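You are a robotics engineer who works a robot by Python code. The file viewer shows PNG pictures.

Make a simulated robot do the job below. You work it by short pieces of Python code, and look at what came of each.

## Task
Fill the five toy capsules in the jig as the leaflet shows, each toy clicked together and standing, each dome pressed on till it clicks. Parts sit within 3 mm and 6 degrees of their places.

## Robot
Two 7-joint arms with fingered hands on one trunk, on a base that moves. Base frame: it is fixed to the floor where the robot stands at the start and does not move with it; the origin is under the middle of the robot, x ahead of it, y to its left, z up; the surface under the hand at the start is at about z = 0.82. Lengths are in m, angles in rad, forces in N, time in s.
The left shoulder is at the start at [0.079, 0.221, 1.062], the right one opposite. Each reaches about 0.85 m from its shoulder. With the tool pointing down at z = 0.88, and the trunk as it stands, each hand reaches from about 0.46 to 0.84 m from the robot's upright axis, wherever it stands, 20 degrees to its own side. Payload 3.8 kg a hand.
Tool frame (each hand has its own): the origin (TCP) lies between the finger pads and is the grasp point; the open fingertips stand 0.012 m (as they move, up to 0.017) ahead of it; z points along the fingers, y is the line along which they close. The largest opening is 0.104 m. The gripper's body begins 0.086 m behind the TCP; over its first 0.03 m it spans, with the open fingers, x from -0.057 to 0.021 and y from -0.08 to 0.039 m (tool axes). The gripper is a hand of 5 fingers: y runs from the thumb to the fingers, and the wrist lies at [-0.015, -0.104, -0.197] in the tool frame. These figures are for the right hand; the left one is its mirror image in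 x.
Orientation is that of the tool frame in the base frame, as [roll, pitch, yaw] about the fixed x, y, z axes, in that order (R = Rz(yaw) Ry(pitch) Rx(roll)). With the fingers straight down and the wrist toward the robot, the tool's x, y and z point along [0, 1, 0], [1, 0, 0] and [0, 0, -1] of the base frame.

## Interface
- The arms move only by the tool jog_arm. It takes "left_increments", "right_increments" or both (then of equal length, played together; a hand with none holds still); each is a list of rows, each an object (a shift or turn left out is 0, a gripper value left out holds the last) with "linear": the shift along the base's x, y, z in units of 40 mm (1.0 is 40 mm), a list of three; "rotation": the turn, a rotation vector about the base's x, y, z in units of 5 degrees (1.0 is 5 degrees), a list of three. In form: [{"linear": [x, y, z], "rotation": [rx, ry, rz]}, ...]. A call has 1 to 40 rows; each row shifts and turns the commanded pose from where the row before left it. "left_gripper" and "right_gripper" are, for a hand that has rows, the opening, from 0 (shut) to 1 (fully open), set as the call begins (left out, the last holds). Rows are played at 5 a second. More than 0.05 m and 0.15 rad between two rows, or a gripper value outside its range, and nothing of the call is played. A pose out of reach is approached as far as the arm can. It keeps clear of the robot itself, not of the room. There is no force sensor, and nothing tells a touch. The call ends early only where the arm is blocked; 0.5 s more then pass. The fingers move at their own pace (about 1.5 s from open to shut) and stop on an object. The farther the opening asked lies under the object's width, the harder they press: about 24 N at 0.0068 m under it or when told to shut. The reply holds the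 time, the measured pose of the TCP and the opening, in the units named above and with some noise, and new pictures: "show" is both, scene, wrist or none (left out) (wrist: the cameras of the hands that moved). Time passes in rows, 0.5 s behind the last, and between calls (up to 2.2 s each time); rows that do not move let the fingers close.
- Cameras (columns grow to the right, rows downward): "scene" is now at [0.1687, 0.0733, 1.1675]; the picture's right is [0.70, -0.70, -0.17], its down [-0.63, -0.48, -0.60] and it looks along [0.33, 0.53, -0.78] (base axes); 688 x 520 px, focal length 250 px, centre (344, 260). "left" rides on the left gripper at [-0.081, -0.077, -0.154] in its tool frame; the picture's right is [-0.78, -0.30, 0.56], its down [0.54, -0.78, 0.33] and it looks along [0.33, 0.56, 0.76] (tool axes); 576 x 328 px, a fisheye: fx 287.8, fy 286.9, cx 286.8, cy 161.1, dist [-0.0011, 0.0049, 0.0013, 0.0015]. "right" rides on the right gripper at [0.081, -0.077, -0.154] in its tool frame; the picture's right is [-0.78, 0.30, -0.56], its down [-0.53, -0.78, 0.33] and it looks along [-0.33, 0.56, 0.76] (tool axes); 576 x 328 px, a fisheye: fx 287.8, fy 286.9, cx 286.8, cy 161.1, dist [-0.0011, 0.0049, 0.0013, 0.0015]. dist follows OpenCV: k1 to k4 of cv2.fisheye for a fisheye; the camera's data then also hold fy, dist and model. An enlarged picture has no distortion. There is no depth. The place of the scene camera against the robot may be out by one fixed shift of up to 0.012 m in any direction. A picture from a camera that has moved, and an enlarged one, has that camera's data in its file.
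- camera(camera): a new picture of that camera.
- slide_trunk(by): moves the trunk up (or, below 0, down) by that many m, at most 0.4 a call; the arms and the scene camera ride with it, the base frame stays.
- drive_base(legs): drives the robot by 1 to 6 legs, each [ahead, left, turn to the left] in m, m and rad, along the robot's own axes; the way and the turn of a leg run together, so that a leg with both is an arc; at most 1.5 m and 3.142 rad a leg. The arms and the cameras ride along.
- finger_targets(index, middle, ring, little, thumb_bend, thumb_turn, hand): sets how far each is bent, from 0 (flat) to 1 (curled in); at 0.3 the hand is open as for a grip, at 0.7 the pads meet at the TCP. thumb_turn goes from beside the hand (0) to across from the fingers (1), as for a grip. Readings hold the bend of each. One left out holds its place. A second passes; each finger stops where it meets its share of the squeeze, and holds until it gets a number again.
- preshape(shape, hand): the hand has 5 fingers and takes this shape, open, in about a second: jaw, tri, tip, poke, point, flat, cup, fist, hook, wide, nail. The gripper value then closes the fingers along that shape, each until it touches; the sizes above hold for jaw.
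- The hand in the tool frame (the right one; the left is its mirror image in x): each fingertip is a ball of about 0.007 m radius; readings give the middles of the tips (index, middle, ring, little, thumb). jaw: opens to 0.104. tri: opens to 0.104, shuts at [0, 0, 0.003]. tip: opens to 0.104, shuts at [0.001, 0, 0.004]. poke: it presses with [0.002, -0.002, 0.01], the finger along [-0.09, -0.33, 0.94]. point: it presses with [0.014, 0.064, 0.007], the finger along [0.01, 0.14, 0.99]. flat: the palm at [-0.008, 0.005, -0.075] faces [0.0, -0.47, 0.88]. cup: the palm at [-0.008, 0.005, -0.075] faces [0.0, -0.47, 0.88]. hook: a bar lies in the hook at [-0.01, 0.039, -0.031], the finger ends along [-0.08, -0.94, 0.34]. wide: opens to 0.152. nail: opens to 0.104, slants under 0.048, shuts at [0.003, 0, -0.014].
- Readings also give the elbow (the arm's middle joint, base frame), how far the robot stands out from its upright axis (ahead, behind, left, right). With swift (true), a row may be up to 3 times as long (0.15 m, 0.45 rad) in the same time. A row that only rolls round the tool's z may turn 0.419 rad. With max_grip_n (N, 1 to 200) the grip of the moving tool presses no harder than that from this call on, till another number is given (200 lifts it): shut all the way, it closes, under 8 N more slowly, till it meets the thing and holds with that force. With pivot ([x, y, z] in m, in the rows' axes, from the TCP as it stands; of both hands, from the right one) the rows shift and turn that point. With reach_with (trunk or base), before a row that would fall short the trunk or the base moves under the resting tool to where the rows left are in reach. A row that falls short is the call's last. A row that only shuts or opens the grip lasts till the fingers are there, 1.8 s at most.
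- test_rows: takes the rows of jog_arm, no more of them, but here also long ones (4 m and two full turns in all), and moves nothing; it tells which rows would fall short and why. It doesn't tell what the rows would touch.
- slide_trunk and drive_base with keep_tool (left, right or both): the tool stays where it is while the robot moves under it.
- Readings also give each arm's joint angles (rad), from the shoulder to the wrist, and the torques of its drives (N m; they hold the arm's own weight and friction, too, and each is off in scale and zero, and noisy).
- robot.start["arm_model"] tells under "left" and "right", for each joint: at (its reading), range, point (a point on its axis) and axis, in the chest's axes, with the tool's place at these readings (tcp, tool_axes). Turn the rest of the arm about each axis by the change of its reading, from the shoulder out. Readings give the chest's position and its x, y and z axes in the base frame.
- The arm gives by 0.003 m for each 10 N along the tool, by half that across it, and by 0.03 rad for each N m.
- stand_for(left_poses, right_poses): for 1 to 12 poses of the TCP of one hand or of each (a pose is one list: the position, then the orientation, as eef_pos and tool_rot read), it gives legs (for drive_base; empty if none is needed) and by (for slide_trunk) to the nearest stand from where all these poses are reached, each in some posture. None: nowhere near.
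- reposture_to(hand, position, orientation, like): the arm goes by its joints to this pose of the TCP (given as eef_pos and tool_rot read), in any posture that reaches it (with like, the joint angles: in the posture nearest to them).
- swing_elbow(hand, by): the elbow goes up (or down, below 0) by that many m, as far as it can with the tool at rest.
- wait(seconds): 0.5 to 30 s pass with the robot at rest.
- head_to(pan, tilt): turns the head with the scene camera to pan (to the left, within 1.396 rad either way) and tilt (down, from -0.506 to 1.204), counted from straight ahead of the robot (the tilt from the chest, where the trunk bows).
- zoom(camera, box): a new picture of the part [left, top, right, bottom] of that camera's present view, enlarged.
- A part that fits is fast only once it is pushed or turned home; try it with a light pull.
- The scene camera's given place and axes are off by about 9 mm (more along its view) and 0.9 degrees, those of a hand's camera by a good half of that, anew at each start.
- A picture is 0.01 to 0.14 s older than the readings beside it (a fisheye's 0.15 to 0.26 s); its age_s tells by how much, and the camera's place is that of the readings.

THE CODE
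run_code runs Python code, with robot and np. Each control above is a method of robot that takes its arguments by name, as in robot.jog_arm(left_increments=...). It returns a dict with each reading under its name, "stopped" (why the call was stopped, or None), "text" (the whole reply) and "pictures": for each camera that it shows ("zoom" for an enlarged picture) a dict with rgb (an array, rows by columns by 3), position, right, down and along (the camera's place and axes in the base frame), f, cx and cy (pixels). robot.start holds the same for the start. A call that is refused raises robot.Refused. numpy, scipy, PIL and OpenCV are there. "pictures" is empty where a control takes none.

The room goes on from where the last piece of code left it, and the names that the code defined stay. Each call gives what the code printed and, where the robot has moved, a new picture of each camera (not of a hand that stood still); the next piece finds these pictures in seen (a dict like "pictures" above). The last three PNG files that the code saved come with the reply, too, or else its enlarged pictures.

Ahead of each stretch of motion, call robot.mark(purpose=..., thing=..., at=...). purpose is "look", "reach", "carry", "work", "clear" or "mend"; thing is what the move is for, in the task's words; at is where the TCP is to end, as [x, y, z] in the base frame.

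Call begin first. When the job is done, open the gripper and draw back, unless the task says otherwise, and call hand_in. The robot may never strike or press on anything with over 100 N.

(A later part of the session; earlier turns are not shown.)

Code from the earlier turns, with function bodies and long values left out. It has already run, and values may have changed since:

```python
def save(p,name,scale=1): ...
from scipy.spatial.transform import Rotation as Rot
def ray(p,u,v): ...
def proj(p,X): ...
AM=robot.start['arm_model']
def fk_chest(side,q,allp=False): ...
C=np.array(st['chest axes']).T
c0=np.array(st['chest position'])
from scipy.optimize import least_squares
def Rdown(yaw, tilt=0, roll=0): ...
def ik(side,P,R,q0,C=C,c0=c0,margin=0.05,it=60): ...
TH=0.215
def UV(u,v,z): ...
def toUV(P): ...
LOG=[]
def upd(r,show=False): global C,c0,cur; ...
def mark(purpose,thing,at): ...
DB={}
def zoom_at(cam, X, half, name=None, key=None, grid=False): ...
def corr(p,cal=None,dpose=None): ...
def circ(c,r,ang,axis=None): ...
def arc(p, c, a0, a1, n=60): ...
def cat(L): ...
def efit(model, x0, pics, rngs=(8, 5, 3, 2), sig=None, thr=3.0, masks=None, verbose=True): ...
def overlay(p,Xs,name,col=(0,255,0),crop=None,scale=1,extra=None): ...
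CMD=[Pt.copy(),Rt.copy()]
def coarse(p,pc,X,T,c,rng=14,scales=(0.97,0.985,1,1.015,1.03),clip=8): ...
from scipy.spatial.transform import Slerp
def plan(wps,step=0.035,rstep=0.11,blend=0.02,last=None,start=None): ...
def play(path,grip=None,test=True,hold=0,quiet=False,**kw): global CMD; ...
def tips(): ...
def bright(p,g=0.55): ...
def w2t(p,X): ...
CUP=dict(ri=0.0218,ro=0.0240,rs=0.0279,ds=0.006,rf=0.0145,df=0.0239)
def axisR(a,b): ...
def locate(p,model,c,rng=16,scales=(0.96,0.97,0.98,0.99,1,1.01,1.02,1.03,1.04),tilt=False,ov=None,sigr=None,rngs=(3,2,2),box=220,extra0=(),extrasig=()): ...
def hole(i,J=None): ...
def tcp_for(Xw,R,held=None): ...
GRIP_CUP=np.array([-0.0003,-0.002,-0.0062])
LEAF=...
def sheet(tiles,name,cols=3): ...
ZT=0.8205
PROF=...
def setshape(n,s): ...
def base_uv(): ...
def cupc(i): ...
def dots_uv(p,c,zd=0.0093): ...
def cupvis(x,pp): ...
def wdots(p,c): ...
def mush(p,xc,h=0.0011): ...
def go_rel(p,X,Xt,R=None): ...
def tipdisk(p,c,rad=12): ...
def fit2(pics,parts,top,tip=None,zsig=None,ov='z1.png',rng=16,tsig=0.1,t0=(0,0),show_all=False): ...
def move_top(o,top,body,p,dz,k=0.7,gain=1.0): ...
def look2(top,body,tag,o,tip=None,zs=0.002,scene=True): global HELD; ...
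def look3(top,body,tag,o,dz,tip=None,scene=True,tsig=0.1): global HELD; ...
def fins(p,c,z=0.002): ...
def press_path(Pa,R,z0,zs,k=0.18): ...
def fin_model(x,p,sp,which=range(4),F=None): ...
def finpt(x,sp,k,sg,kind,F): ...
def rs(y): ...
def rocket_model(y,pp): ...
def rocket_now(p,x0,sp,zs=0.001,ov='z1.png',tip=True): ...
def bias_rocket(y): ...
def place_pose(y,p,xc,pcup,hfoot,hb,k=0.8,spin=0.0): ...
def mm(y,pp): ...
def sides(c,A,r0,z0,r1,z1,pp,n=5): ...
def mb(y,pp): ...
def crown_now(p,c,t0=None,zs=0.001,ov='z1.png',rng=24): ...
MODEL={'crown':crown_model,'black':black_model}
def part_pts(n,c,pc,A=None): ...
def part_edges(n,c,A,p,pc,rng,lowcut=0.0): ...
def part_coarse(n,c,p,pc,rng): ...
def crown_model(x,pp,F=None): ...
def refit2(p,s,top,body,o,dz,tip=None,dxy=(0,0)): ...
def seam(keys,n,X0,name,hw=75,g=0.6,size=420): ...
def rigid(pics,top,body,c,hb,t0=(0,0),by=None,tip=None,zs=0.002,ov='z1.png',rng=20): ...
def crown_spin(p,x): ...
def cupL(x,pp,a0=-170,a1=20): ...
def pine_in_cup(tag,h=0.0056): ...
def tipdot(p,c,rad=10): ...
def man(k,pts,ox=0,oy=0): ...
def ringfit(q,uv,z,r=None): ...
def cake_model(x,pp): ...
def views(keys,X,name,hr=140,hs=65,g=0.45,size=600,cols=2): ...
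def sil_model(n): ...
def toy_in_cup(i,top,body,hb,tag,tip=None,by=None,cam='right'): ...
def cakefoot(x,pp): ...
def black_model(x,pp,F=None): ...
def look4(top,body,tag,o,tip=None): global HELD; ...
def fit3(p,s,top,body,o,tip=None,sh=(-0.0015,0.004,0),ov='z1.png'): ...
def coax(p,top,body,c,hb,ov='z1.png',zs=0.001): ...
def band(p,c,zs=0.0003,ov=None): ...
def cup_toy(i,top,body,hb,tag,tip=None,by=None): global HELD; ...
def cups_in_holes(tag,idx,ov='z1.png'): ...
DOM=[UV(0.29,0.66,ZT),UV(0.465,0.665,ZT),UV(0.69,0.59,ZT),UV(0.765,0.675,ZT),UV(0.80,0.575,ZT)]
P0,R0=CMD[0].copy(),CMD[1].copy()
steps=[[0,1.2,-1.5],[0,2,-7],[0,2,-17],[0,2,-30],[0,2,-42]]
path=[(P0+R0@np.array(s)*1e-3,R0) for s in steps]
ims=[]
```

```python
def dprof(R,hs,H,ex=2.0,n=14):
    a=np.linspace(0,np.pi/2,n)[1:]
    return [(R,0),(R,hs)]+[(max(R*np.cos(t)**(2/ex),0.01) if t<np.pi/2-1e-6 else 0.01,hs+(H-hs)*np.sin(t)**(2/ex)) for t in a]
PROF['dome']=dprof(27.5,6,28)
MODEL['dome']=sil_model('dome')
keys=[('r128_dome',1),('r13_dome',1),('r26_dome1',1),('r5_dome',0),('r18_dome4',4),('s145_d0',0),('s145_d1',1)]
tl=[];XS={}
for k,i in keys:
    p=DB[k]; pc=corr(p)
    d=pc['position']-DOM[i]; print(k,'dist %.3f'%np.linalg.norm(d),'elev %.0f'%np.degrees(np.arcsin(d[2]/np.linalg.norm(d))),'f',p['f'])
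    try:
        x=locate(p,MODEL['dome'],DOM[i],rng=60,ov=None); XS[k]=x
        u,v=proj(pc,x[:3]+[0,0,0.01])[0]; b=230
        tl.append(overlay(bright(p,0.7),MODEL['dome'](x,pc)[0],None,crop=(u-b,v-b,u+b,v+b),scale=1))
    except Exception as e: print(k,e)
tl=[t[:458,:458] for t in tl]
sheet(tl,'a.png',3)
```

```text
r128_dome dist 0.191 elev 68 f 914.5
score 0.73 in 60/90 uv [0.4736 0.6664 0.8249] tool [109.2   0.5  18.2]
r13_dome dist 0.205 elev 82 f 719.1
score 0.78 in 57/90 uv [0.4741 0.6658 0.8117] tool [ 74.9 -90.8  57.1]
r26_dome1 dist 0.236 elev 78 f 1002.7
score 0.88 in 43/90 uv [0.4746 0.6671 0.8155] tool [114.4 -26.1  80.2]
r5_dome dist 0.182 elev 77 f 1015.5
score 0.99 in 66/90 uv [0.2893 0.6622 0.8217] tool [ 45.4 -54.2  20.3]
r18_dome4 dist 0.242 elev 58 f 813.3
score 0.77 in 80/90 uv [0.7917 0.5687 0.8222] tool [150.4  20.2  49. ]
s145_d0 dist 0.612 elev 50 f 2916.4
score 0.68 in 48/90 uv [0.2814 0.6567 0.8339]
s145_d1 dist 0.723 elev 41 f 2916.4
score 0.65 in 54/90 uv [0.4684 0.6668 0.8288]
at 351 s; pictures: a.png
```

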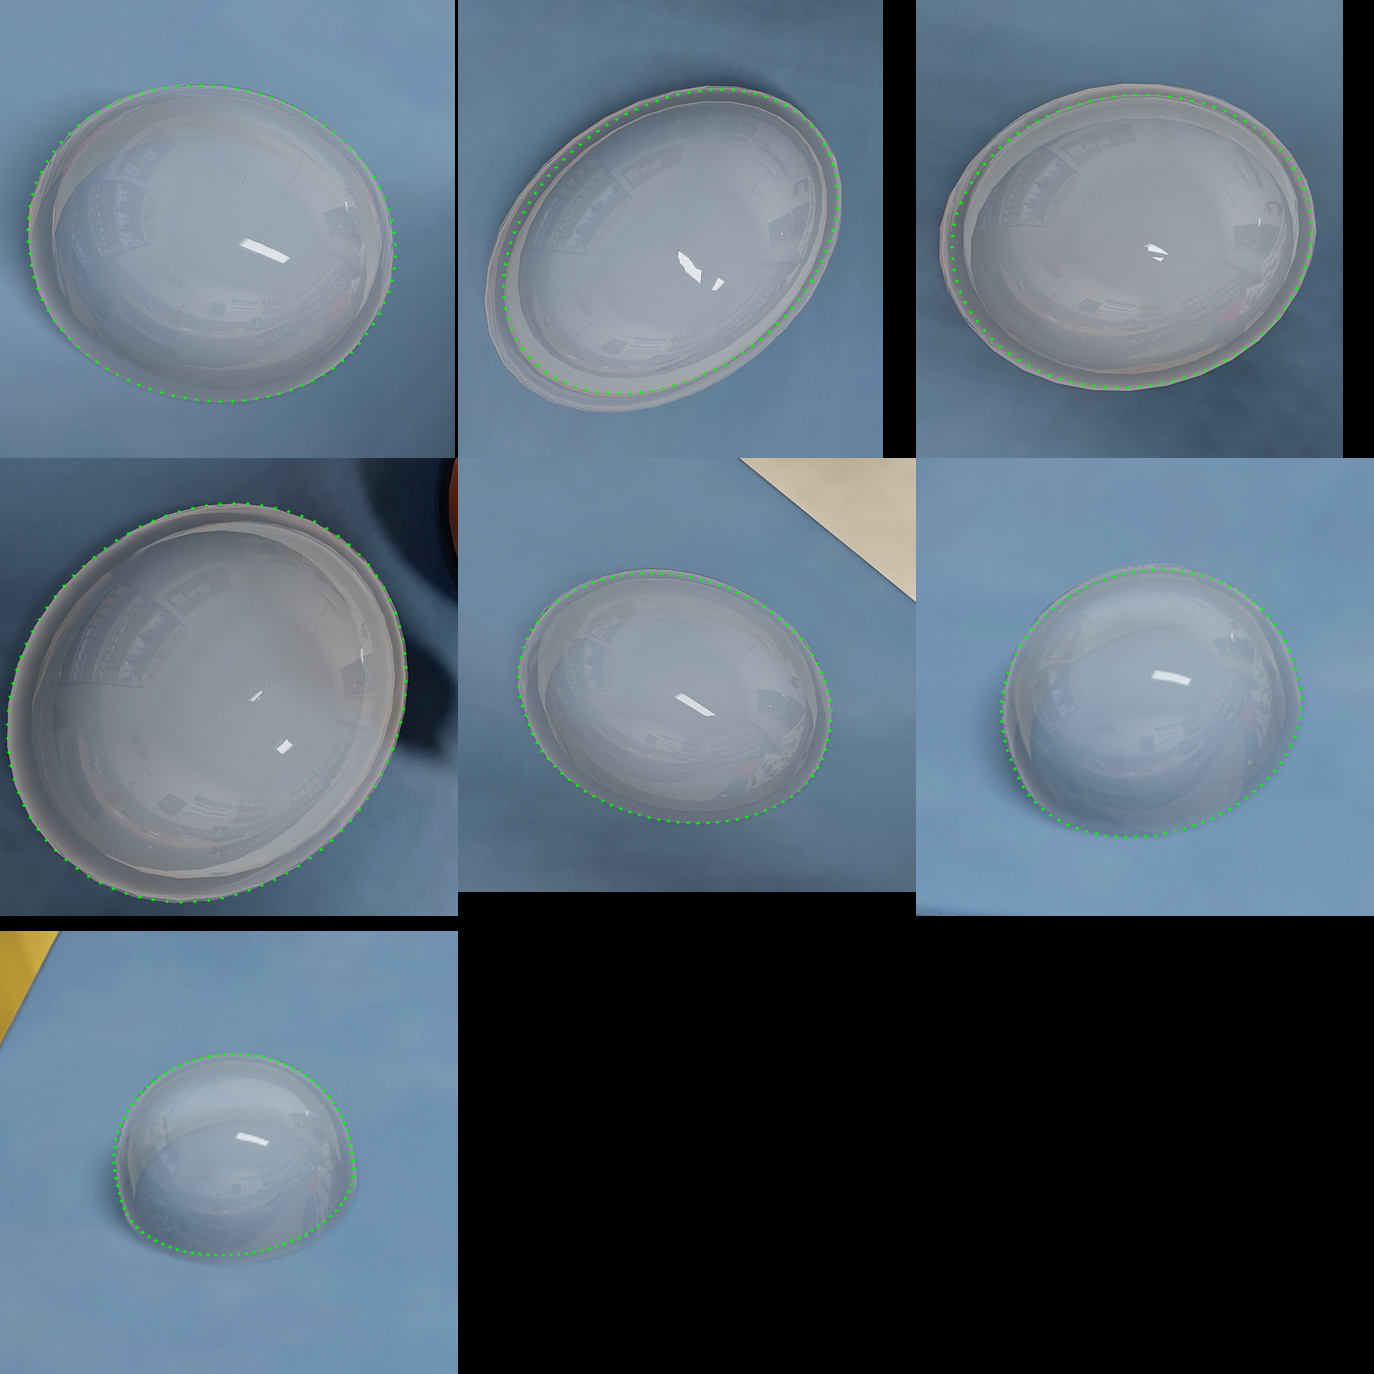

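```python
from scipy import ndimage as ndi
from scipy.spatial import ConvexHull
def dome_contour(p,c,frac=0.5,nr=120,r0=0.8,r1=1.3):
    pc=corr(p); X,T=MODEL['dome'](np.r_[c],pc); U=proj(pc,X); cu=U.mean(0)
    im=p['rgb'].astype(float); g=ndi.gaussian_filter(im[...,0]/(im[...,2]+3),0.8)
    pts=[]
    for u in U:
        s=np.linspace(r0,r1,200); Q=cu+(u-cu)[None]*s[:,None]
        if Q.min()<1 or Q[:,0].max()>im.shape[1]-2 or Q[:,1].max()>im.shape[0]-2: continue
        v=ndi.map_coordinates(g,[Q[:,1]-0.5,Q[:,0]-0.5],order=1); d=-np.gradient(ndi.gaussian_filter1d(v,2)); k=np.argmax(d)
        pts.append(Q[k])
    return np.array(pts)
def sil_dist(n,x,pc,pts):
    A=axisR(*x[3:5]) if len(x)>3 else np.eye(3); prof=np.array(PROF[n])*1e-3
    ang=np.linspace(0,2*np.pi,96,endpoint=False); S=np.vstack([circ([0,0,z],r,ang)[0] for r,z in prof]); uv=proj(pc,S@A.T+np.array(x[:3]))
    E=ConvexHull(uv).equations; return (pts@E[:,:2].T+E[:,2]).max(1)
CT={k:dome_contour(DB[k],XS[k][:3]) for k,i in keys}
def resall(z):
    PROF['dome']=dprof(z[0],z[1],z[2],z[3]); o=[]
    for j,(k,i) in enumerate(keys):
        x=z[4+3*j:7+3*j]; pc=corr(DB[k]); o.append(sil_dist('dome',x,pc,CT[k])); o.append([(x[2]-ZT)/(0.001 if k[0]=='r' else 0.01)])
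    return np.concatenate(o)
z0=np.r_[27.5,6,28,2.0,np.concatenate([XS[k][:3] for k,i in keys])]
s=least_squares(resall,z0,loss='cauchy',f_scale=0.7,x_scale=np.r_[1,1,1,0.1,[1e-3]*(3*len(keys))]); e=resall(s.x)
print(s.x[:4],np.median(np.abs(e)))
tl=[]
for j,(k,i) in enumerate(keys):
    x=s.x[4+3*j:7+3*j]; p=DB[k]; pc=corr(p); print(k,toUV(x),np.median(np.abs(sil_dist('dome',x,pc,CT[k]))).round(2)); XS[k]=x
    u,v=proj(pc,x[:3]+[0,0,0.01])[0]; b=230
    tl.append(overlay(bright(p,0.7),MODEL['dome'](x,pc)[0],None,crop=(u-b,v-b,u+b,v+b),scale=1)[:458,:458])
sheet(tl[:2]+tl[3:],'a.png',3)
```

```text
[27.9096  6.3143 32.5471  1.952 ] 0.29360423495819177
r128_dome [0.475  0.6668 0.8205] 0.4
r13_dome [0.4738 0.6662 0.8204] 0.31
r26_dome1 [0.4737 0.6668 0.8211] 0.32
r5_dome [0.2897 0.6618 0.8183] 0.35
r18_dome4 [0.7932 0.5701 0.8182] 0.2
s145_d0 [0.2891 0.6615 0.8226] 0.33
s145_d1 [0.4719 0.668  0.8231] 0.23
at 351 s; pictures: a.png
```

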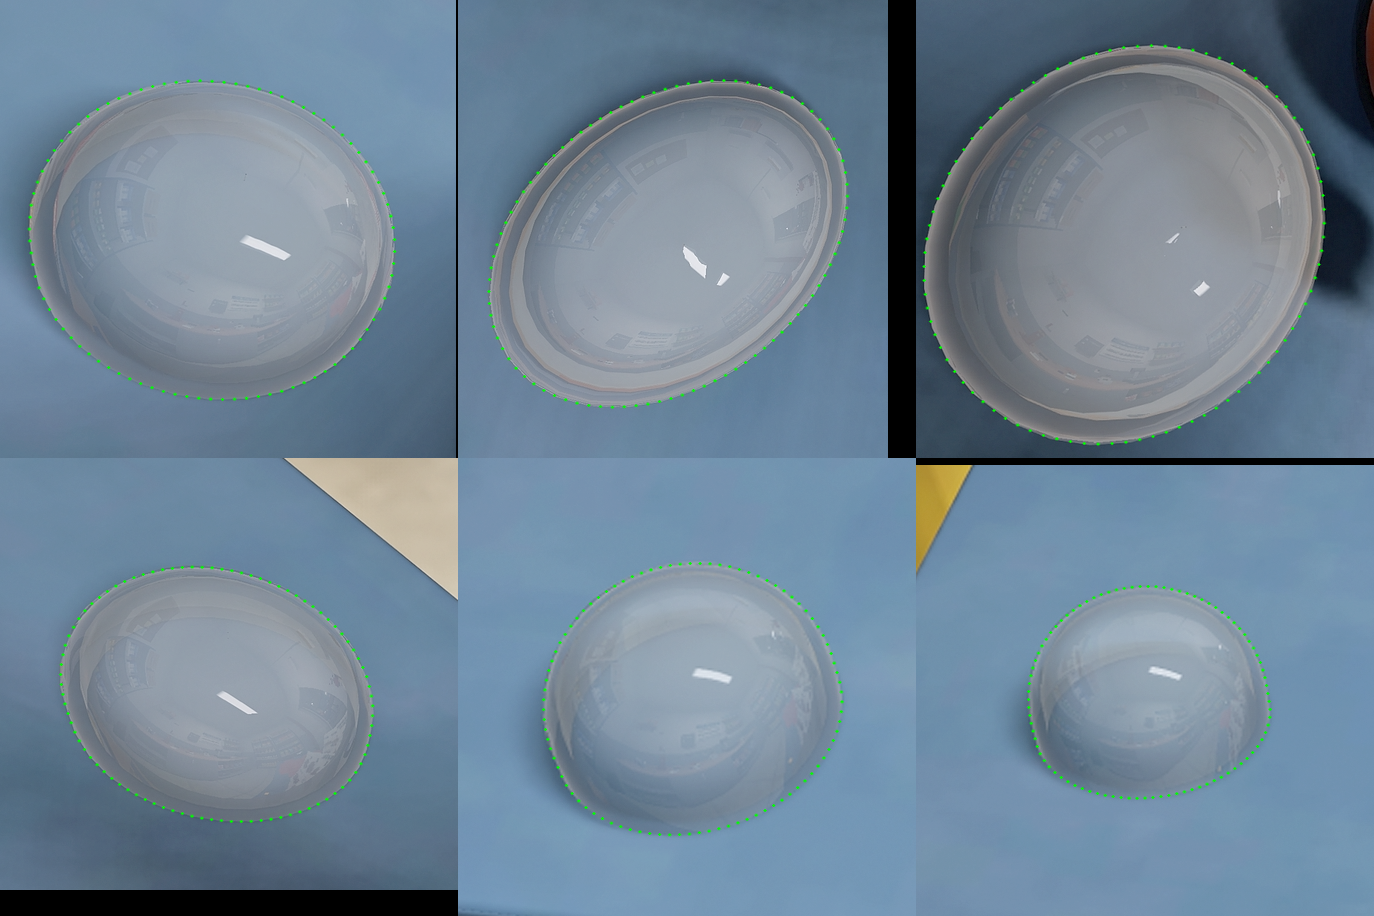

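```python
PROF['dome']=dprof(27.7,6.25,32.3,1.95)
def dome_loc(p,c,zsig=0.001,z=None,tilt=False,ov=None,it=2,coarse_=True):
    pc=corr(p); x=np.array(c,float); z=ZT if z is None else z
    if coarse_:
        sc,cu,s=coarse(p,pc,*MODEL['dome'](x,pc),x,50,(0.98,1,1.02),clip=6); o,d=ray(pc,*cu); x=o+d*(x[2]-o[2])/d[2]
    if tilt: x=np.r_[x,0,0]
    for k in range(it):
        pts=dome_contour(p,x[:3],r0=0.85 if k==0 else 0.93,r1=1.15 if k==0 else 1.07)
        s=least_squares(lambda y:np.r_[sil_dist('dome',y,pc,pts),(y[2]-z)/zsig],x,loss='cauchy',f_scale=0.7,x_scale=1e-3); x=s.x
    e=sil_dist('dome',x,pc,pts); msg='dome uv %s n %d in1 %d'%(toUV(x[:3]),len(e),(np.abs(e)<1).sum())
    if p['cam']=='right': msg+=' tool %s'%(w2t(p,x[:3])*1e3).round(1)
    print(msg)
    if ov:
        u,v=proj(pc,x[:3]+[0,0,0.01])[0]; b=260; overlay(bright(p,0.7),MODEL['dome'](x,pc)[0],ov,crop=(u-b,v-b,u+b,v+b),scale=1.2)
    return x
DOM[0]=UV(0.2897,0.6618,ZT); DOM[1]=UV(0.4742,0.6666,ZT); DOM[4]=UV(0.7932,0.5701,ZT)
for i in range(5):
    p=zoom_at('scene',DOM[i]+[0,0,0.012],22,None,'s145_d%d'%i); x=dome_loc(p,DOM[i],0.0005)
    if i in(2,3): DOM[i]=np.r_[x[:2],ZT]
print(cur['robot stands out'] if 'robot stands out' in cur else list(cur.keys()))
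print(np.array([j['range'] for j in robot.start['arm_model']['right']['joints']]) if 'joints' in robot.start['arm_model']['right'] else robot.start['arm_model']['right'].keys())
print(cur['right_joint angles'])
```

```text
dome uv [0.2862 0.6596 0.8266] n 90 in1 74
dome uv [0.4674 0.6661 0.8271] n 90 in1 85
dome uv [0.678  0.5757 0.8275] n 90 in1 83
dome uv [0.7489 0.6736 0.8287] n 90 in1 84
dome uv [0.7806 0.5712 0.8282] n 90 in1 70
['stopped', 'text', 'time_s', 'left_eef_pos', 'left_tool_rot', 'left_grip_width', 'left_shape', 'left_bend', 'left_fingertips', 'left_joint angles', 'left_joint torques', 'left_elbow', 'right_eef_pos', 'right_tool_rot', 'right_grip_width', 'right_shape', 'right_bend', 'right_fingertips', 'right_joint angles', 'right_joint torques', 'right_elbow', "right joints allow a turn about the tool's z of", 'trunk travel left (down, up)', 'robot x, y, heading', 'stands out', 'chest position', 'chest axes', 'head pan, tilt', 'pictures']
dict_keys(['at', 'range', 'point', 'axis', 'slides', 'tcp', 'tool_axes'])
[1.363, 1.669, -1.62, 2.264, 0.703, -1.03, 1.335]
at 351 s; pictures: 1561_zoom.png, 1563_zoom.png, 1565_zoom.png
```

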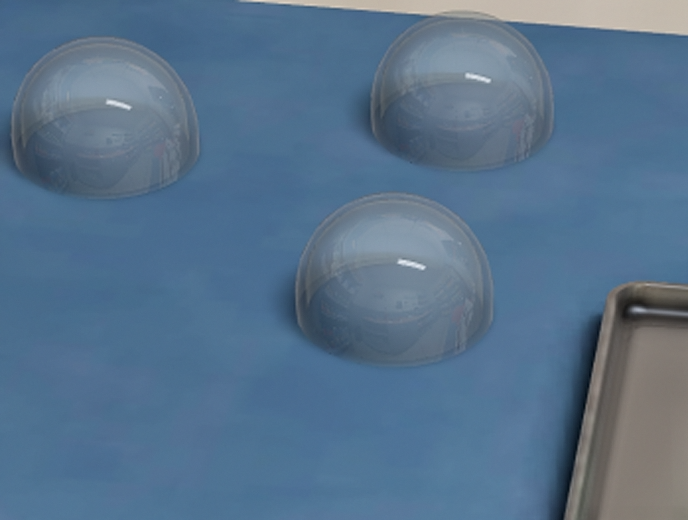

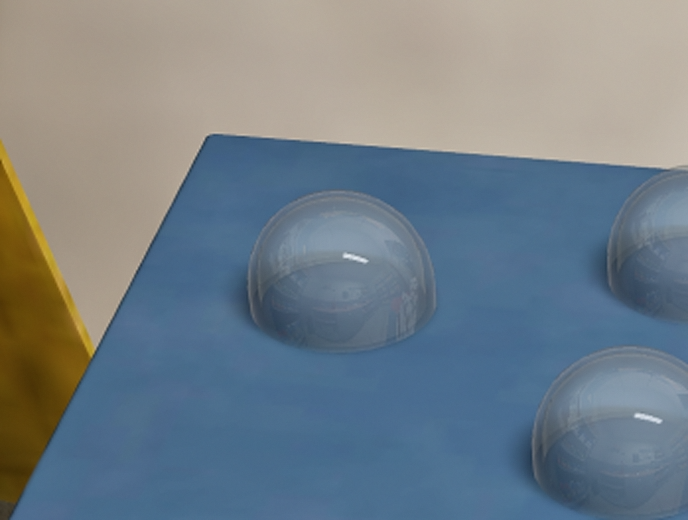

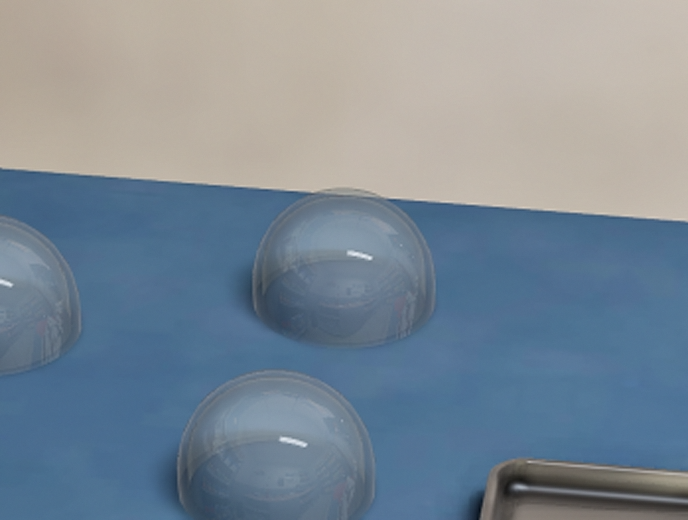

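```python
PROF['dome']=dprof(27.8,6.3,32.4,1.95)
DOM[2]=UV(0.689,0.575,ZT); DOM[3]=UV(0.762,0.674,ZT)
print(cur['stands out'], cur['trunk travel left (down, up)'], cur['chest position'])
print(np.array(AM['right']['range']))
def pred(u,v,h,targets,q0=None,verbose=False):
    x,y,th=cur['robot x, y, heading']; Rz=Rot.from_euler('z',TH+h-th).as_matrix(); C2=Rz@C; c2=UV(u,v,0)+Rz@(c0-[x,y,0])
    q=np.array(cur['right_joint angles']) if q0 is None else q0; p,R=fk_chest('right',q); P=C2@p+c2; R=C2@R; out=[]
    rg=np.array(AM['right']['range'])
    for Pt,Rt in targets:
        sl=Slerp([0,1],Rot.from_matrix([R,Rt])); mind=9; em=0
        for s in np.linspace(0.25,1,4):
            q,e,pts=ik('right',P+(Pt-P)*s,sl(s).as_matrix(),q,C2,c2,margin=0.04,it=25)
            E=np.vstack([np.linspace(pts[1],pts[3],12),np.linspace(pts[3],pts[5],14)])
            mind=min(mind,min(np.linalg.norm(E[:,None]-L[None],axis=2).min() for L in LEAF))
        P,R=Pt,Rt; out.append((e,mind,q.copy()))
        if verbose: print(toUV(Pt).round(3),'q',q.round(2),'e %.4f'%e,'elbow',toUV(pts[3]).round(3),'leaf %.3f'%mind)
    return out
def hp(i,yaw,z=0.86): h=hole(i); return (np.r_[h[:2],z],Rdown(TH+yaw))
def dp(i,yaw,z=0.831): return (np.r_[DOM[i][:2],z],Rdown(TH+yaw))
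print(base_uv())
pred(-0.19,0.42,0.415,[dp(0,0.6,0.89),dp(0,0.6),hp(0,0.3,0.89),hp(0,0.3),dp(1,0.4,0.89),dp(1,0.4),hp(1,0.3,0.89),hp(1,0.3)],verbose=True)
poses=[list(p)+list(Rot.from_matrix(R).as_euler('xyz')) for p,R in [dp(2,0.1),dp(3,0.2),dp(4,0.0),hp(2,-0.5),hp(3,-0.5),hp(4,-0.5)]]
r=robot.stand_for(right_poses=[[float(a) for a in p] for p in poses]); print(r['text'][:600])
```

```text
[0.47, 0.366, 0.57, 0.581] [-0.267, 0.189] [-0.2769, 0.3685, 1.1936]
[[-1.1519  2.9671]
 [-0.4014  2.5656]
 [-2.5656  2.5656]
 [ 0.0349  2.5133]
 [-2.8623  2.8623]
 [-2.0071  2.0071]
 [-3.002   3.002 ]]
[-0.189  0.42 ]
[0.29  0.662 0.89 ] q [ 1.43  0.41 -1.59  1.65  0.74 -1.21  1.22] e 0.0000 elbow [0.217 0.263 1.123] leaf 0.260
[0.29  0.662 0.831] q [ 1.35  0.38 -1.64  1.57  0.64 -1.11  1.26] e 0.0000 elbow [0.21  0.269 1.098] leaf 0.275
[0.341 0.54  0.89 ] q [ 1.41  0.73 -1.57  1.86  0.7  -1.3   1.39] e 0.0000 elbow [0.213 0.17  1.13 ] leaf 0.257
[0.341 0.54  0.86 ] q [ 1.37  0.71 -1.6   1.82  0.65 -1.25  1.41] e 0.0001 elbow [0.211 0.173 1.118] leaf 0.255
[0.474 0.667 0.89 ] q [ 1.47  0.13 -1.51  0.76  0.94 -0.96  0.83] e 0.0000 elbow [0.199 0.343 1.132] leaf 0.258
[0.474 0.667 0.831] q [ 1.38  0.04 -1.53  0.59  0.93 -0.84  0.81] e 0.0000 elbow [0.183 0.363 1.107] leaf 0.337
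[0.341 0.465 0.89 ] q [ 1.42  0.98 -1.6   2.03  0.7  -1.22  1.35] e 0.0001 elbow [0.19  0.1   1.143] leaf 0.254
[0.341 0.465 0.86 ] q [ 1.37  0.96 -1.63  2.    0.64 -1.18  1.38] e 0.0001 elbow [0.19  0.104 1.132] leaf 0.260
legs: [[0.3, 0.3, 0.0], [0.0, 0.0, 0.262]]
by: -0.2
at 351 s; pictures: scene
```

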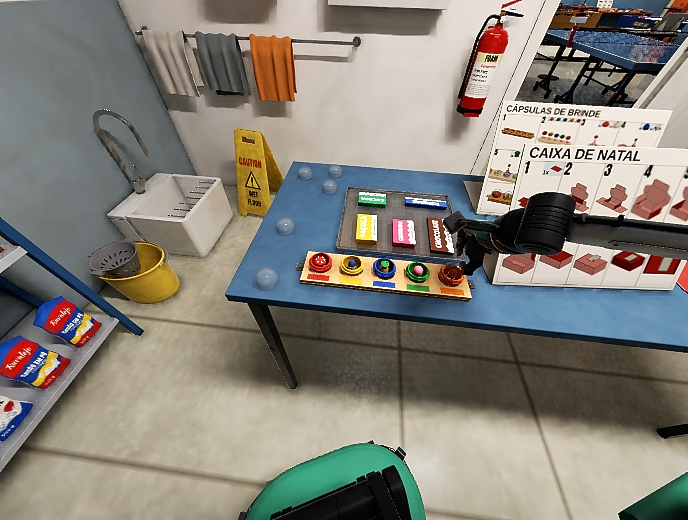

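```python
print(GRIP_CUP)
Rg=Rdown(TH+0.55); GD=np.array([-0.0003,-0.002,0])
Ph=DOM[0]-Rg@GD; Ph[2]=0.872
mark('reach','dome for the red cup',np.r_[Ph[:2],0.832])
upd(robot.preshape(shape='tri',hand='right')); print(np.array(cur['right_fingertips'])*1e3)
path=plan([(UV(0.33,0.40,0.91),Rdown(TH+0.2)),(Ph+UV(0.003,-0.03,0.025),Rdown(TH+0.52)),(Ph,Rg)],step=0.04)
play(path,grip=0.074,hold=2); print(np.array(cur['right_fingertips'])*1e3)
p=zoom_at('right',DOM[0]+[0,0,0.01],75,None,'r146'); x=dome_loc(p,DOM[0],0.002,ov='z1.png')
```

```text
[-0.0003 -0.002  -0.0062]
[[  8.4  58.9   3.2]
 [ -8.8  52.3   3.5]
 [-25.2  -7.  -56.1]
 [-35.6  -7.7 -62. ]
 [  1.3 -58.5   2.3]]
t 355.5 cmd [0.2912 0.6631 0.872 ] rd-cmd [0.7 1.4 0.3] cam-cmd [ 0.2  0.3 -0.3] rot [  6.  -1. -13.] [  7.   3. -13.] w 0.074
[[  8.2  44.    3.9]
 [ -9.5  43.7   4.3]
 [-25.2  -7.  -56.1]
 [-35.6  -7.7 -62. ]
 [ -0.3 -45.    3.7]]
dome uv [0.2902 0.6598 0.822 ] n 90 in1 90 tool [-2.8 -3.  49.7]
at 356 s; pictures: scene, right, z1.png
```

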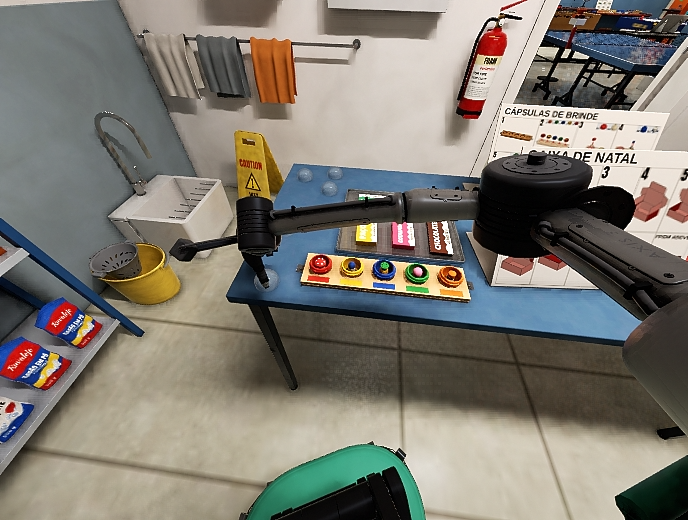

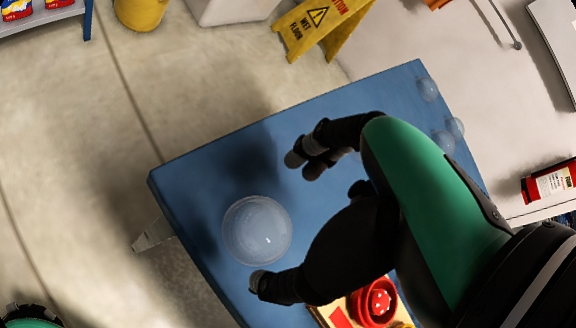

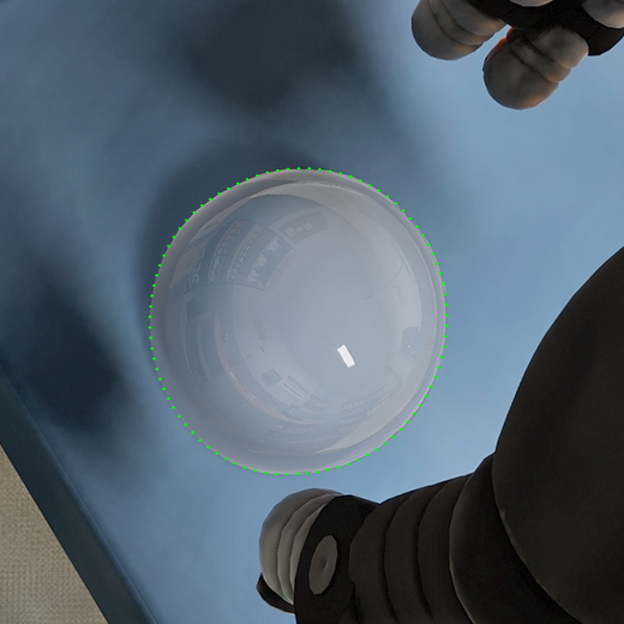

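```python
GD=np.array([-0.0006,-0.002,0.0128])
xt=w2t(p,x[:3]); d=xt-GD; print(d)
Pg=CMD[0]+CMD[1]@d; print(toUV(Pg))
```

```text
[-0.0022 -0.001   0.0369]
[0.2915 0.6607 0.8351]
at 356 s; pictures: none, as the robot has not moved
```

```python
Pg[2]=0.8332
path=plan([(np.r_[Pg[:2],0.858],CMD[1]),(Pg,CMD[1])],step=0.012)
play(path,grip=0.068,hold=2); tips()
p=zoom_at('right',DOM[0]+[0,0,0.01],90,None,'r147'); x=dome_loc(p,x[:3],0.002,ov='z1.png',coarse_=False)
```

```text
t 357.0 cmd [0.2915 0.6607 0.8332] rd-cmd [1.9 2.1 0.1] cam-cmd [ 2.2  2.  -0.3] rot [  7.   2. -12.] [  9.   4. -13.] w 0.0672
tips [[8.1, 41.7, 4.2], [-8.4, 41.2, 4.3], [-0.5, -42.4, 3.0]] bend [0.44, 0.44, 0.95, 0.96, 0.45, 0.99]
dome uv [0.2907 0.6604 0.8225] n 90 in1 74 tool [-0.5 -3.8 10.4]
at 357 s; pictures: scene, right, z1.png
```

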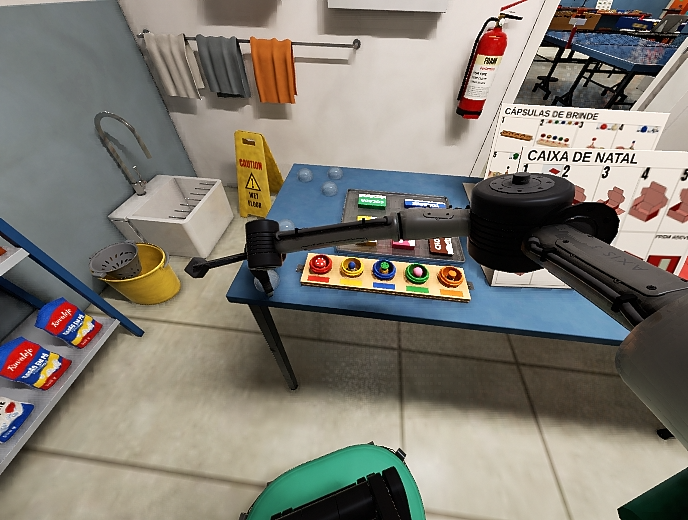

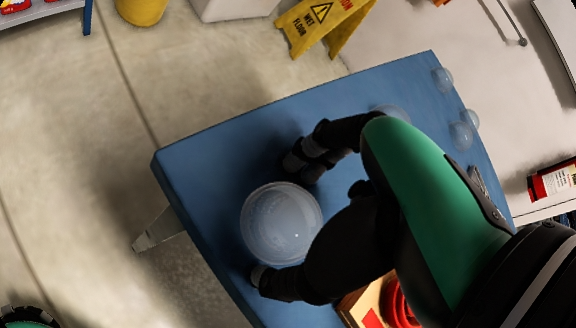

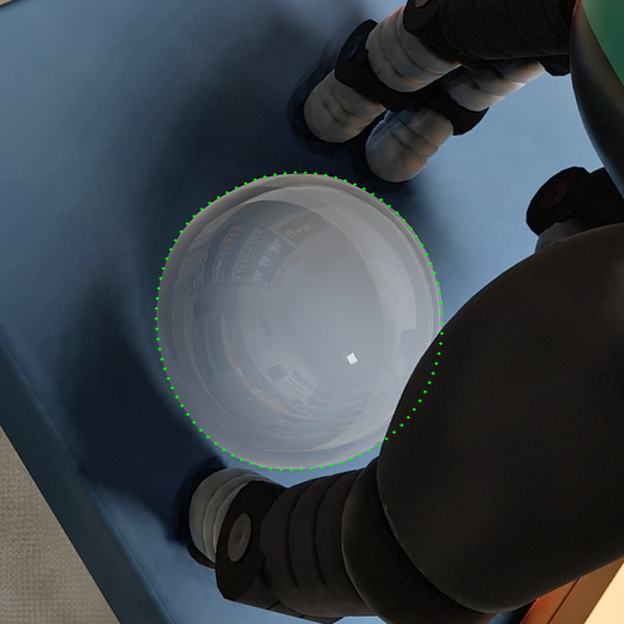

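```python
PROF['dome']=dprof(28.05,6.35,32.7,1.95)
x=dome_loc(p,x[:3],0.002,coarse_=False)
play([],grip=0.040,hold=4,max_grip_n=12); tips()
p=zoom_at('right',DOM[0]+[0,0,0.01],90,None,'r148'); x=dome_loc(p,x[:3],0.002,ov='z1.png',coarse_=False)
```

```text
dome uv [0.2916 0.6601 0.821 ] n 90 in1 75 tool [-1.2 -3.2 11.9]
t 358.6 cmd [0.2915 0.6607 0.8332] rd-cmd [1.9 2.  0.3] cam-cmd [ 2.2  1.8 -0.2] rot [  7.   2. -12.] [  8.   4. -13.] w 0.0476
tips [[8.6, 30.2, 4.7], [-8.6, 32.4, 2.8], [0.4, -29.6, 3.0]] bend [0.52, 0.51, 1.0, 1.0, 0.52, 1.0]
dome uv [0.296  0.6615 0.8203] n 90 in1 44 tool [-2.2  1.3 12.7]
at 359 s; pictures: scene, right, z1.png
```

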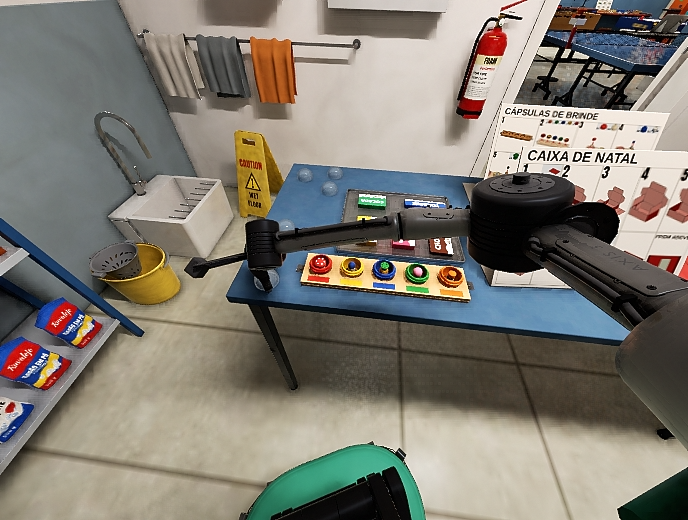

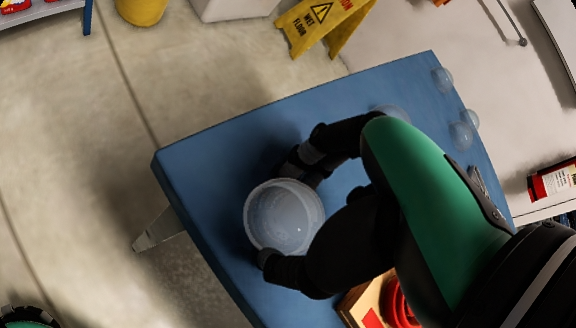

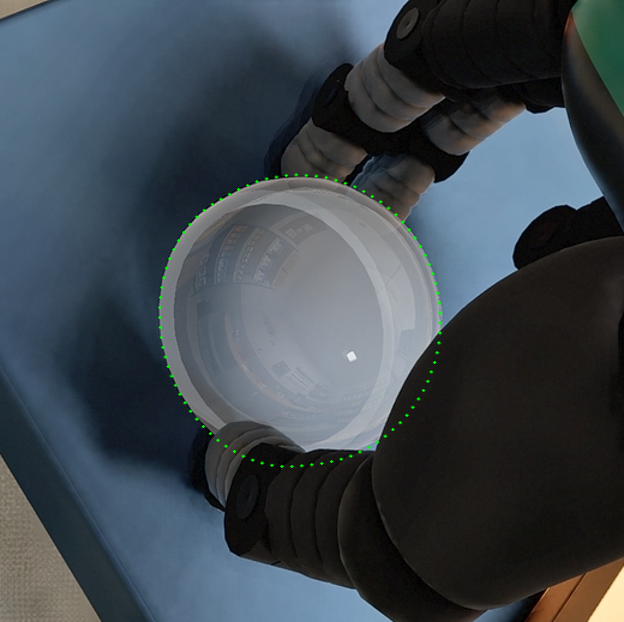

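```python
p=zoom_at('right',DOM[0]+[0,0,0.01],60,None,'r148b'); save(bright(p,0.7),'a.png')
s_=zoom_at('scene',DOM[0]+[0,0,0.015],22,None,'s148'); save(bright(s_,0.7),'b.png')
```

```text
at 359 s; pictures: a.png, b.png
```

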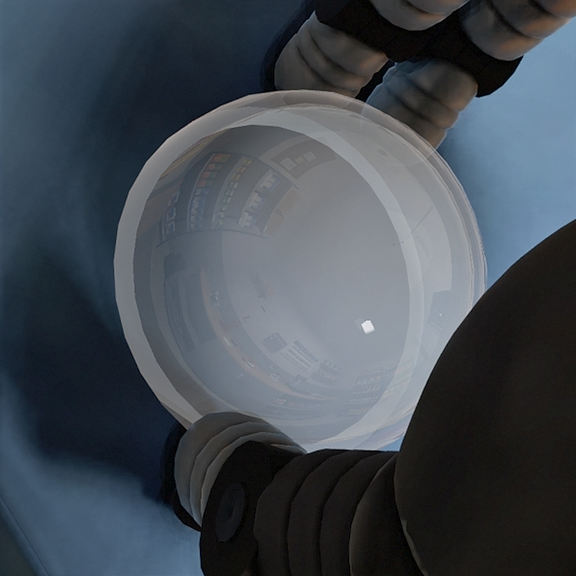

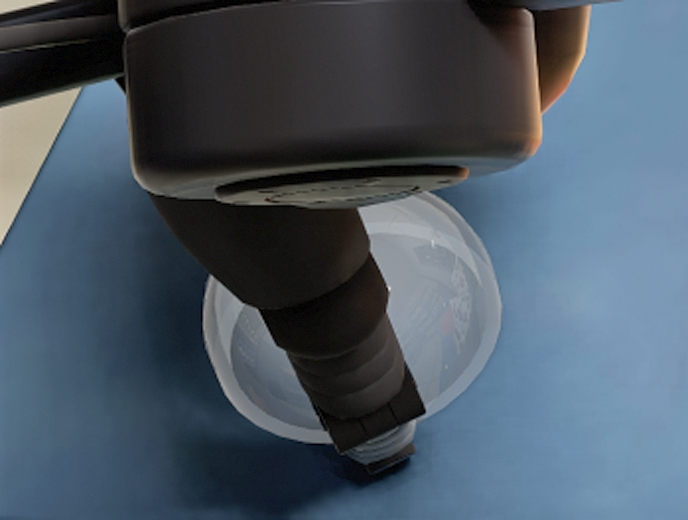

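```python
pc=corr(p); sc_=corr(s_)
# hand-picked points on outer and inner edge of the bright ring
O=np.array([(115,270),(119,222),(134,180),(160,143),(200,116),(245,106),(290,110),(335,130),(372,162),(402,205),(420,255),(423,305),(412,360),(388,405),(120,315),(135,360),(160,400)],float)
I=np.array([(134,270),(138,222),(155,183),(182,152),(215,133),(255,125),(295,131),(335,153),(368,187),(392,230),(406,275),(405,320),(392,365),(368,402),(137,315),(155,358),(185,400)],float)
def ring_d(x,pc,pts,r,dz=0):
    A=axisR(*x[3:5]); U=proj(pc,circ(np.array(x[:3])+A[:,2]*dz,r,np.linspace(0,2*np.pi,96,endpoint=False),A)[0]); E=ConvexHull(U).equations; return (pts@E[:,:2].T+E[:,2]).max(1)
Ssil=np.array([(250,95),(300,90),(350,98),(400,122),(440,158),(470,205),(485,255),(487,285)],float)
for t0 in [(0,0),(0.5,0),(-0.5,0),(0,0.5),(0,-0.5)]:
    s=least_squares(lambda y:np.r_[ring_d(y,pc,O,0.028),ring_d(y,pc,I,y[5]),sil_dist('dome',y[:5],pc,Ssil)],np.r_[x[:3],t0,0.025],loss='cauchy',f_scale=2,x_scale=[1e-3]*3+[0.03,0.03,1e-3])
    y=s.x; n=axisR(*y[3:5])[:,2]; print(round(s.cost,1),toUV(y[:3]),(w2t(p,y[:3])*1e3).round(1),'axis in tool',(CMD[1].T@n).round(3),'ri',y[5])
def dome_pts(y,pc,ri=0.025):
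    A=axisR(*y[3:5]); a=np.linspace(0,2*np.pi,60,endpoint=False)
    return np.vstack([MODEL['dome'](y[:5],pc)[0],circ(y[:3],0.028,a,A)[0],circ(y[:3],ri,a,A)[0]])
overlay(bright(p,0.7),dome_pts(y,pc,y[5]),'a.png'); overlay(bright(s_,0.7),dome_pts(y,sc_,y[5]),'b.png')
```

```text
45.6 [0.2979 0.6614 0.8169] [-3.3  3.  16.1] axis in tool [ 0.02  -0.013 -1.   ] ri 0.02477947949376245
45.6 [0.2979 0.6614 0.8169] [-3.3  3.  16.1] axis in tool [ 0.02  -0.013 -1.   ] ri 0.024779478091427824
45.6 [0.2979 0.6614 0.8169] [-3.3  3.  16.1] axis in tool [ 0.02  -0.013 -1.   ] ri 0.024779479850014823
45.6 [0.2979 0.6614 0.8169] [-3.3  3.  16.1] axis in tool [ 0.02  -0.013 -1.   ] ri 0.02477947884150452
45.6 [0.2979 0.6614 0.8169] [-3.3  3.  16.1] axis in tool [ 0.02  -0.013 -1.   ] ri 0.024779488616214346
at 359 s; pictures: a.png, b.png
```

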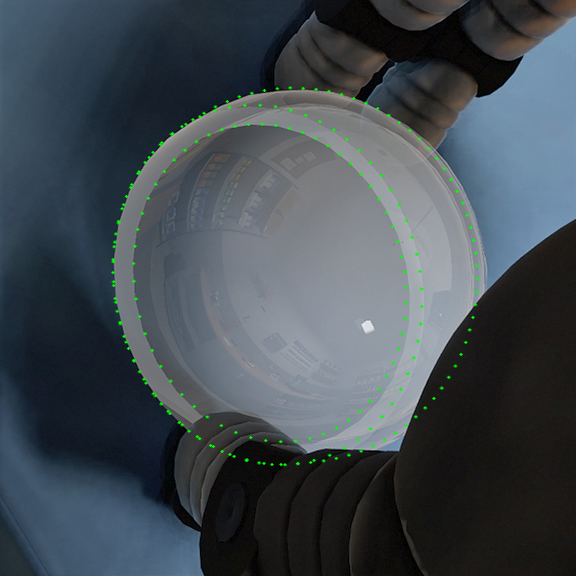

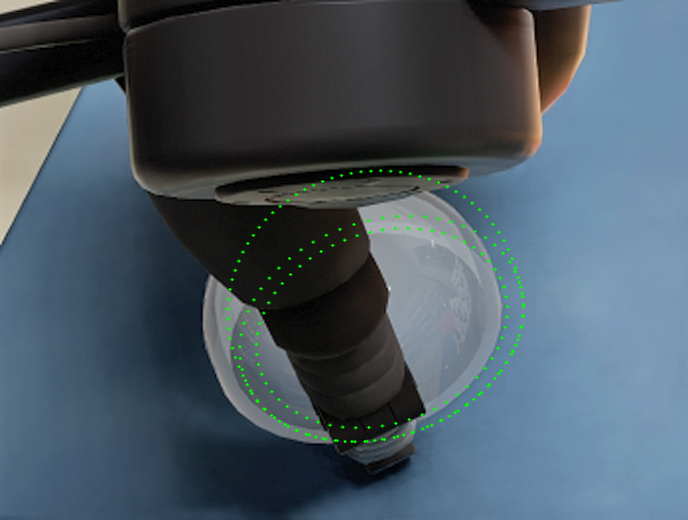

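```python
for j,l in enumerate(LOG[:75]):
    if l.get('right_shape')=='tri' and l['right_grip_width']<0.058: print(j,l['time_s'],l['right_grip_width'],(np.array(l['right_fingertips'])[[0,1,4]]*1e3).round(1).tolist())
```

```text
8 19.0 0.048 [[8.4, 29.5, 4.2], [-9.3, 30.7, 3.8], [-1.0, -34.2, 4.0]]
9 22.3 0.0457 [[9.4, 28.9, 3.1], [-9.2, 29.3, 4.4], [-1.1, -32.1, 2.9]]
10 23.6 0.0456 [[9.4, 28.9, 3.1], [-9.2, 29.3, 4.4], [0.3, -32.1, 2.9]]
11 24.1 0.0461 [[9.4, 28.9, 3.1], [-9.2, 29.3, 4.4], [-0.2, -33.3, 2.9]]
15 32.2 0.0472 [[8.9, 29.6, 4.8], [-8.5, 28.6, 3.5], [-0.2, -34.2, 2.8]]
16 36.1 0.0001 [[8.3, 1.4, 4.6], [-9.2, 2.1, 3.3], [0.1, -5.3, 2.3]]
19 42.6 0.0485 [[9.3, 30.7, 4.3], [-8.5, 30.3, 4.2], [0.3, -33.0, 3.8]]
20 46.1 0.0456 [[8.6, 28.5, 3.9], [-9.1, 28.5, 4.1], [0.3, -33.0, 3.8]]
21 47.2 0.0456 [[8.6, 28.5, 3.9], [-9.1, 28.5, 4.1], [0.3, -33.0, 3.8]]
22 47.7 0.0456 [[8.6, 28.5, 3.9], [-9.1, 28.5, 4.1], [0.3, -33.0, 3.8]]
29 59.5 0.0482 [[9.4, 28.6, 3.8], [-10.0, 31.2, 3.9], [-0.6, -35.1, 2.2]]
30 62.4 0.0451 [[8.7, 28.0, 3.9], [-8.7, 28.0, 3.5], [-0.1, -33.5, 2.8]]
31 64.6 0.0451 [[8.7, 28.0, 3.9], [-8.7, 28.0, 3.5], [-0.1, -33.5, 2.8]]
32 65.8 0.0452 [[9.4, 28.8, 3.6], [-8.7, 28.0, 3.5], [0.6, -33.0, 3.9]]
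33 67.0 0.045 [[9.4, 28.8, 3.6], [-8.7, 28.0, 3.5], [0.5, -32.4, 2.5]]
39 78.0 0.0489 [[8.9, 29.4, 4.1], [-9.4, 31.0, 4.2], [0.0, -35.3, 2.7]]
40 81.4 0.046 [[8.9, 29.4, 4.1], [-8.6, 30.0, 3.6], [0.0, -33.0, 3.6]]
41 82.8 0.046 [[8.9, 29.4, 4.1], [-8.6, 30.0, 3.6], [0.0, -33.0, 3.6]]
42 84.3 0.046 [[8.9, 29.4, 4.1], [-8.6, 30.0, 3.6], [0.0, -33.0, 3.6]]
43 85.4 0.046 [[8.9, 29.4, 4.1], [-8.6, 30.0, 3.6], [0.0, -33.0, 3.6]]
44 85.9 0.046 [[8.9, 29.4, 4.1], [-8.6, 30.0, 3.6], [0.0, -33.0, 3.6]]
50 102.9 0.0496 [[8.7, 28.7, 4.3], [-8.7, 28.3, 4.3], [0.3, -36.4, 2.8]]
51 106.0 0.043 [[9.1, 25.3, 4.5], [-8.3, 28.0, 4.8], [0.9, -34.0, 2.9]]
52 108.3 0.043 [[9.1, 25.3, 4.5], [-8.3, 28.0, 4.8], [0.0, -34.2, 2.8]]
53 109.7 0.043 [[9.1, 25.3, 4.5], [-8.3, 28.0, 4.8], [0.0, -34.2, 2.8]]
54 110.8 0.043 [[9.1, 25.3, 4.5], [-8.3, 28.0, 4.8], [0.0, -34.2, 2.8]]
at 359 s; pictures: none, as the robot has not moved
```

```python
DM=dict(ro=0.02754,ri=0.0244)
def dring(x,pp,ri=None):
    c=np.array(x[:3]); A=axisR(*x[3:5]) if len(x)>3 else np.eye(3); ri=x[5] if len(x)>5 else DM['ri']
    return cat([circ(c,DM['ro'],arc(pp,c,0,357,120),A),circ(c,ri,arc(pp,c,0,357,120),A)])
o=pc['position']; c1=o+(y[:3]-o)*27.54/28
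xr=efit(dring,np.r_[c1,y[3:5],0.0244],[p],rngs=(4,3,2,2),thr=1.5)
print(toUV(xr[:3]),(w2t(p,xr[:3])*1e3).round(2),np.degrees(xr[3:5]),xr[5])
overlay(bright(p,0.7),dring(xr,pc)[0],'a.png',scale=1.6)
```

```text
fit n 231 med 0.2 in1px 0.95
[0.2953 0.6617 0.821 ] [-1.61  0.92 11.96] [-1.594  -0.4647] 0.02455860891368961
at 359 s; pictures: a.png
```

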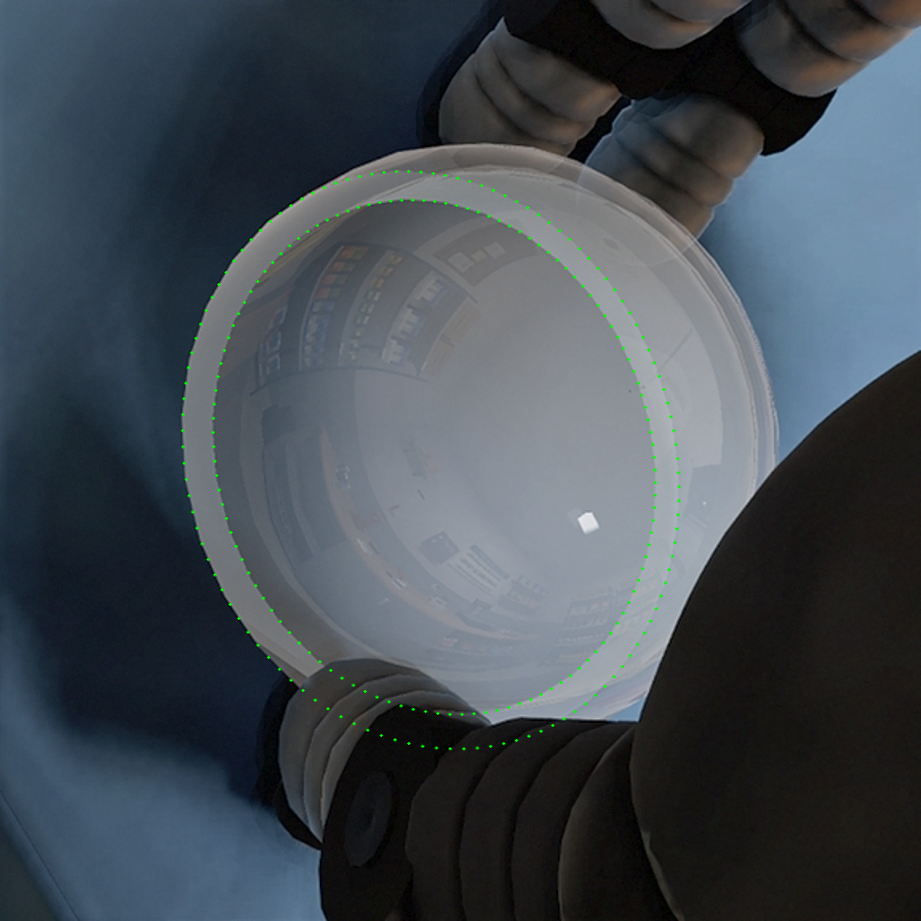

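```python
DM['ri']=0.02456
HELD=w2t(p,xr[:3]); Rp=Rdown(TH+0.3)
cc=cupc(0); print(toUV(cc))
Pt=tcp_for(cc+[0,0,0.024],Rp); Pend=tcp_for(cc-[0,0,0.006],Rp)
mark('carry','dome to the red cup',Pend)
P0=CMD[0].copy()
path=plan([(P0+[0,0,0.025],CMD[1]),(P0+(Pt-P0)*0.25+[0,0,0.042],Rdown(TH+0.48)),(Pt+[0,0,0.004]+(P0-Pt)*[0.3,0.3,0],Rdown(TH+0.36)),(Pt,Rp)],step=0.025)
play(path,hold=2); tips()
p=zoom_at('right',cc+[0,0,0.012],70,None,'r149'); save(bright(p,0.7),'a.png')
```

```text
[0.3405 0.5408 0.8555]
t 360.9 cmd [0.3392 0.542  0.8915] rd-cmd [ 1.   1.8 -1.4] cam-cmd [ 0.4  1.2 -2. ] rot [ 11.  -1. -11.] [11. -1. -9.] w 0.047
tips [[8.6, 30.2, 4.7], [-8.6, 32.4, 2.8], [-0.4, -29.9, 3.1]] bend [0.52, 0.51, 1.0, 1.0, 0.52, 1.0]
at 361 s; pictures: scene, right, a.png
```

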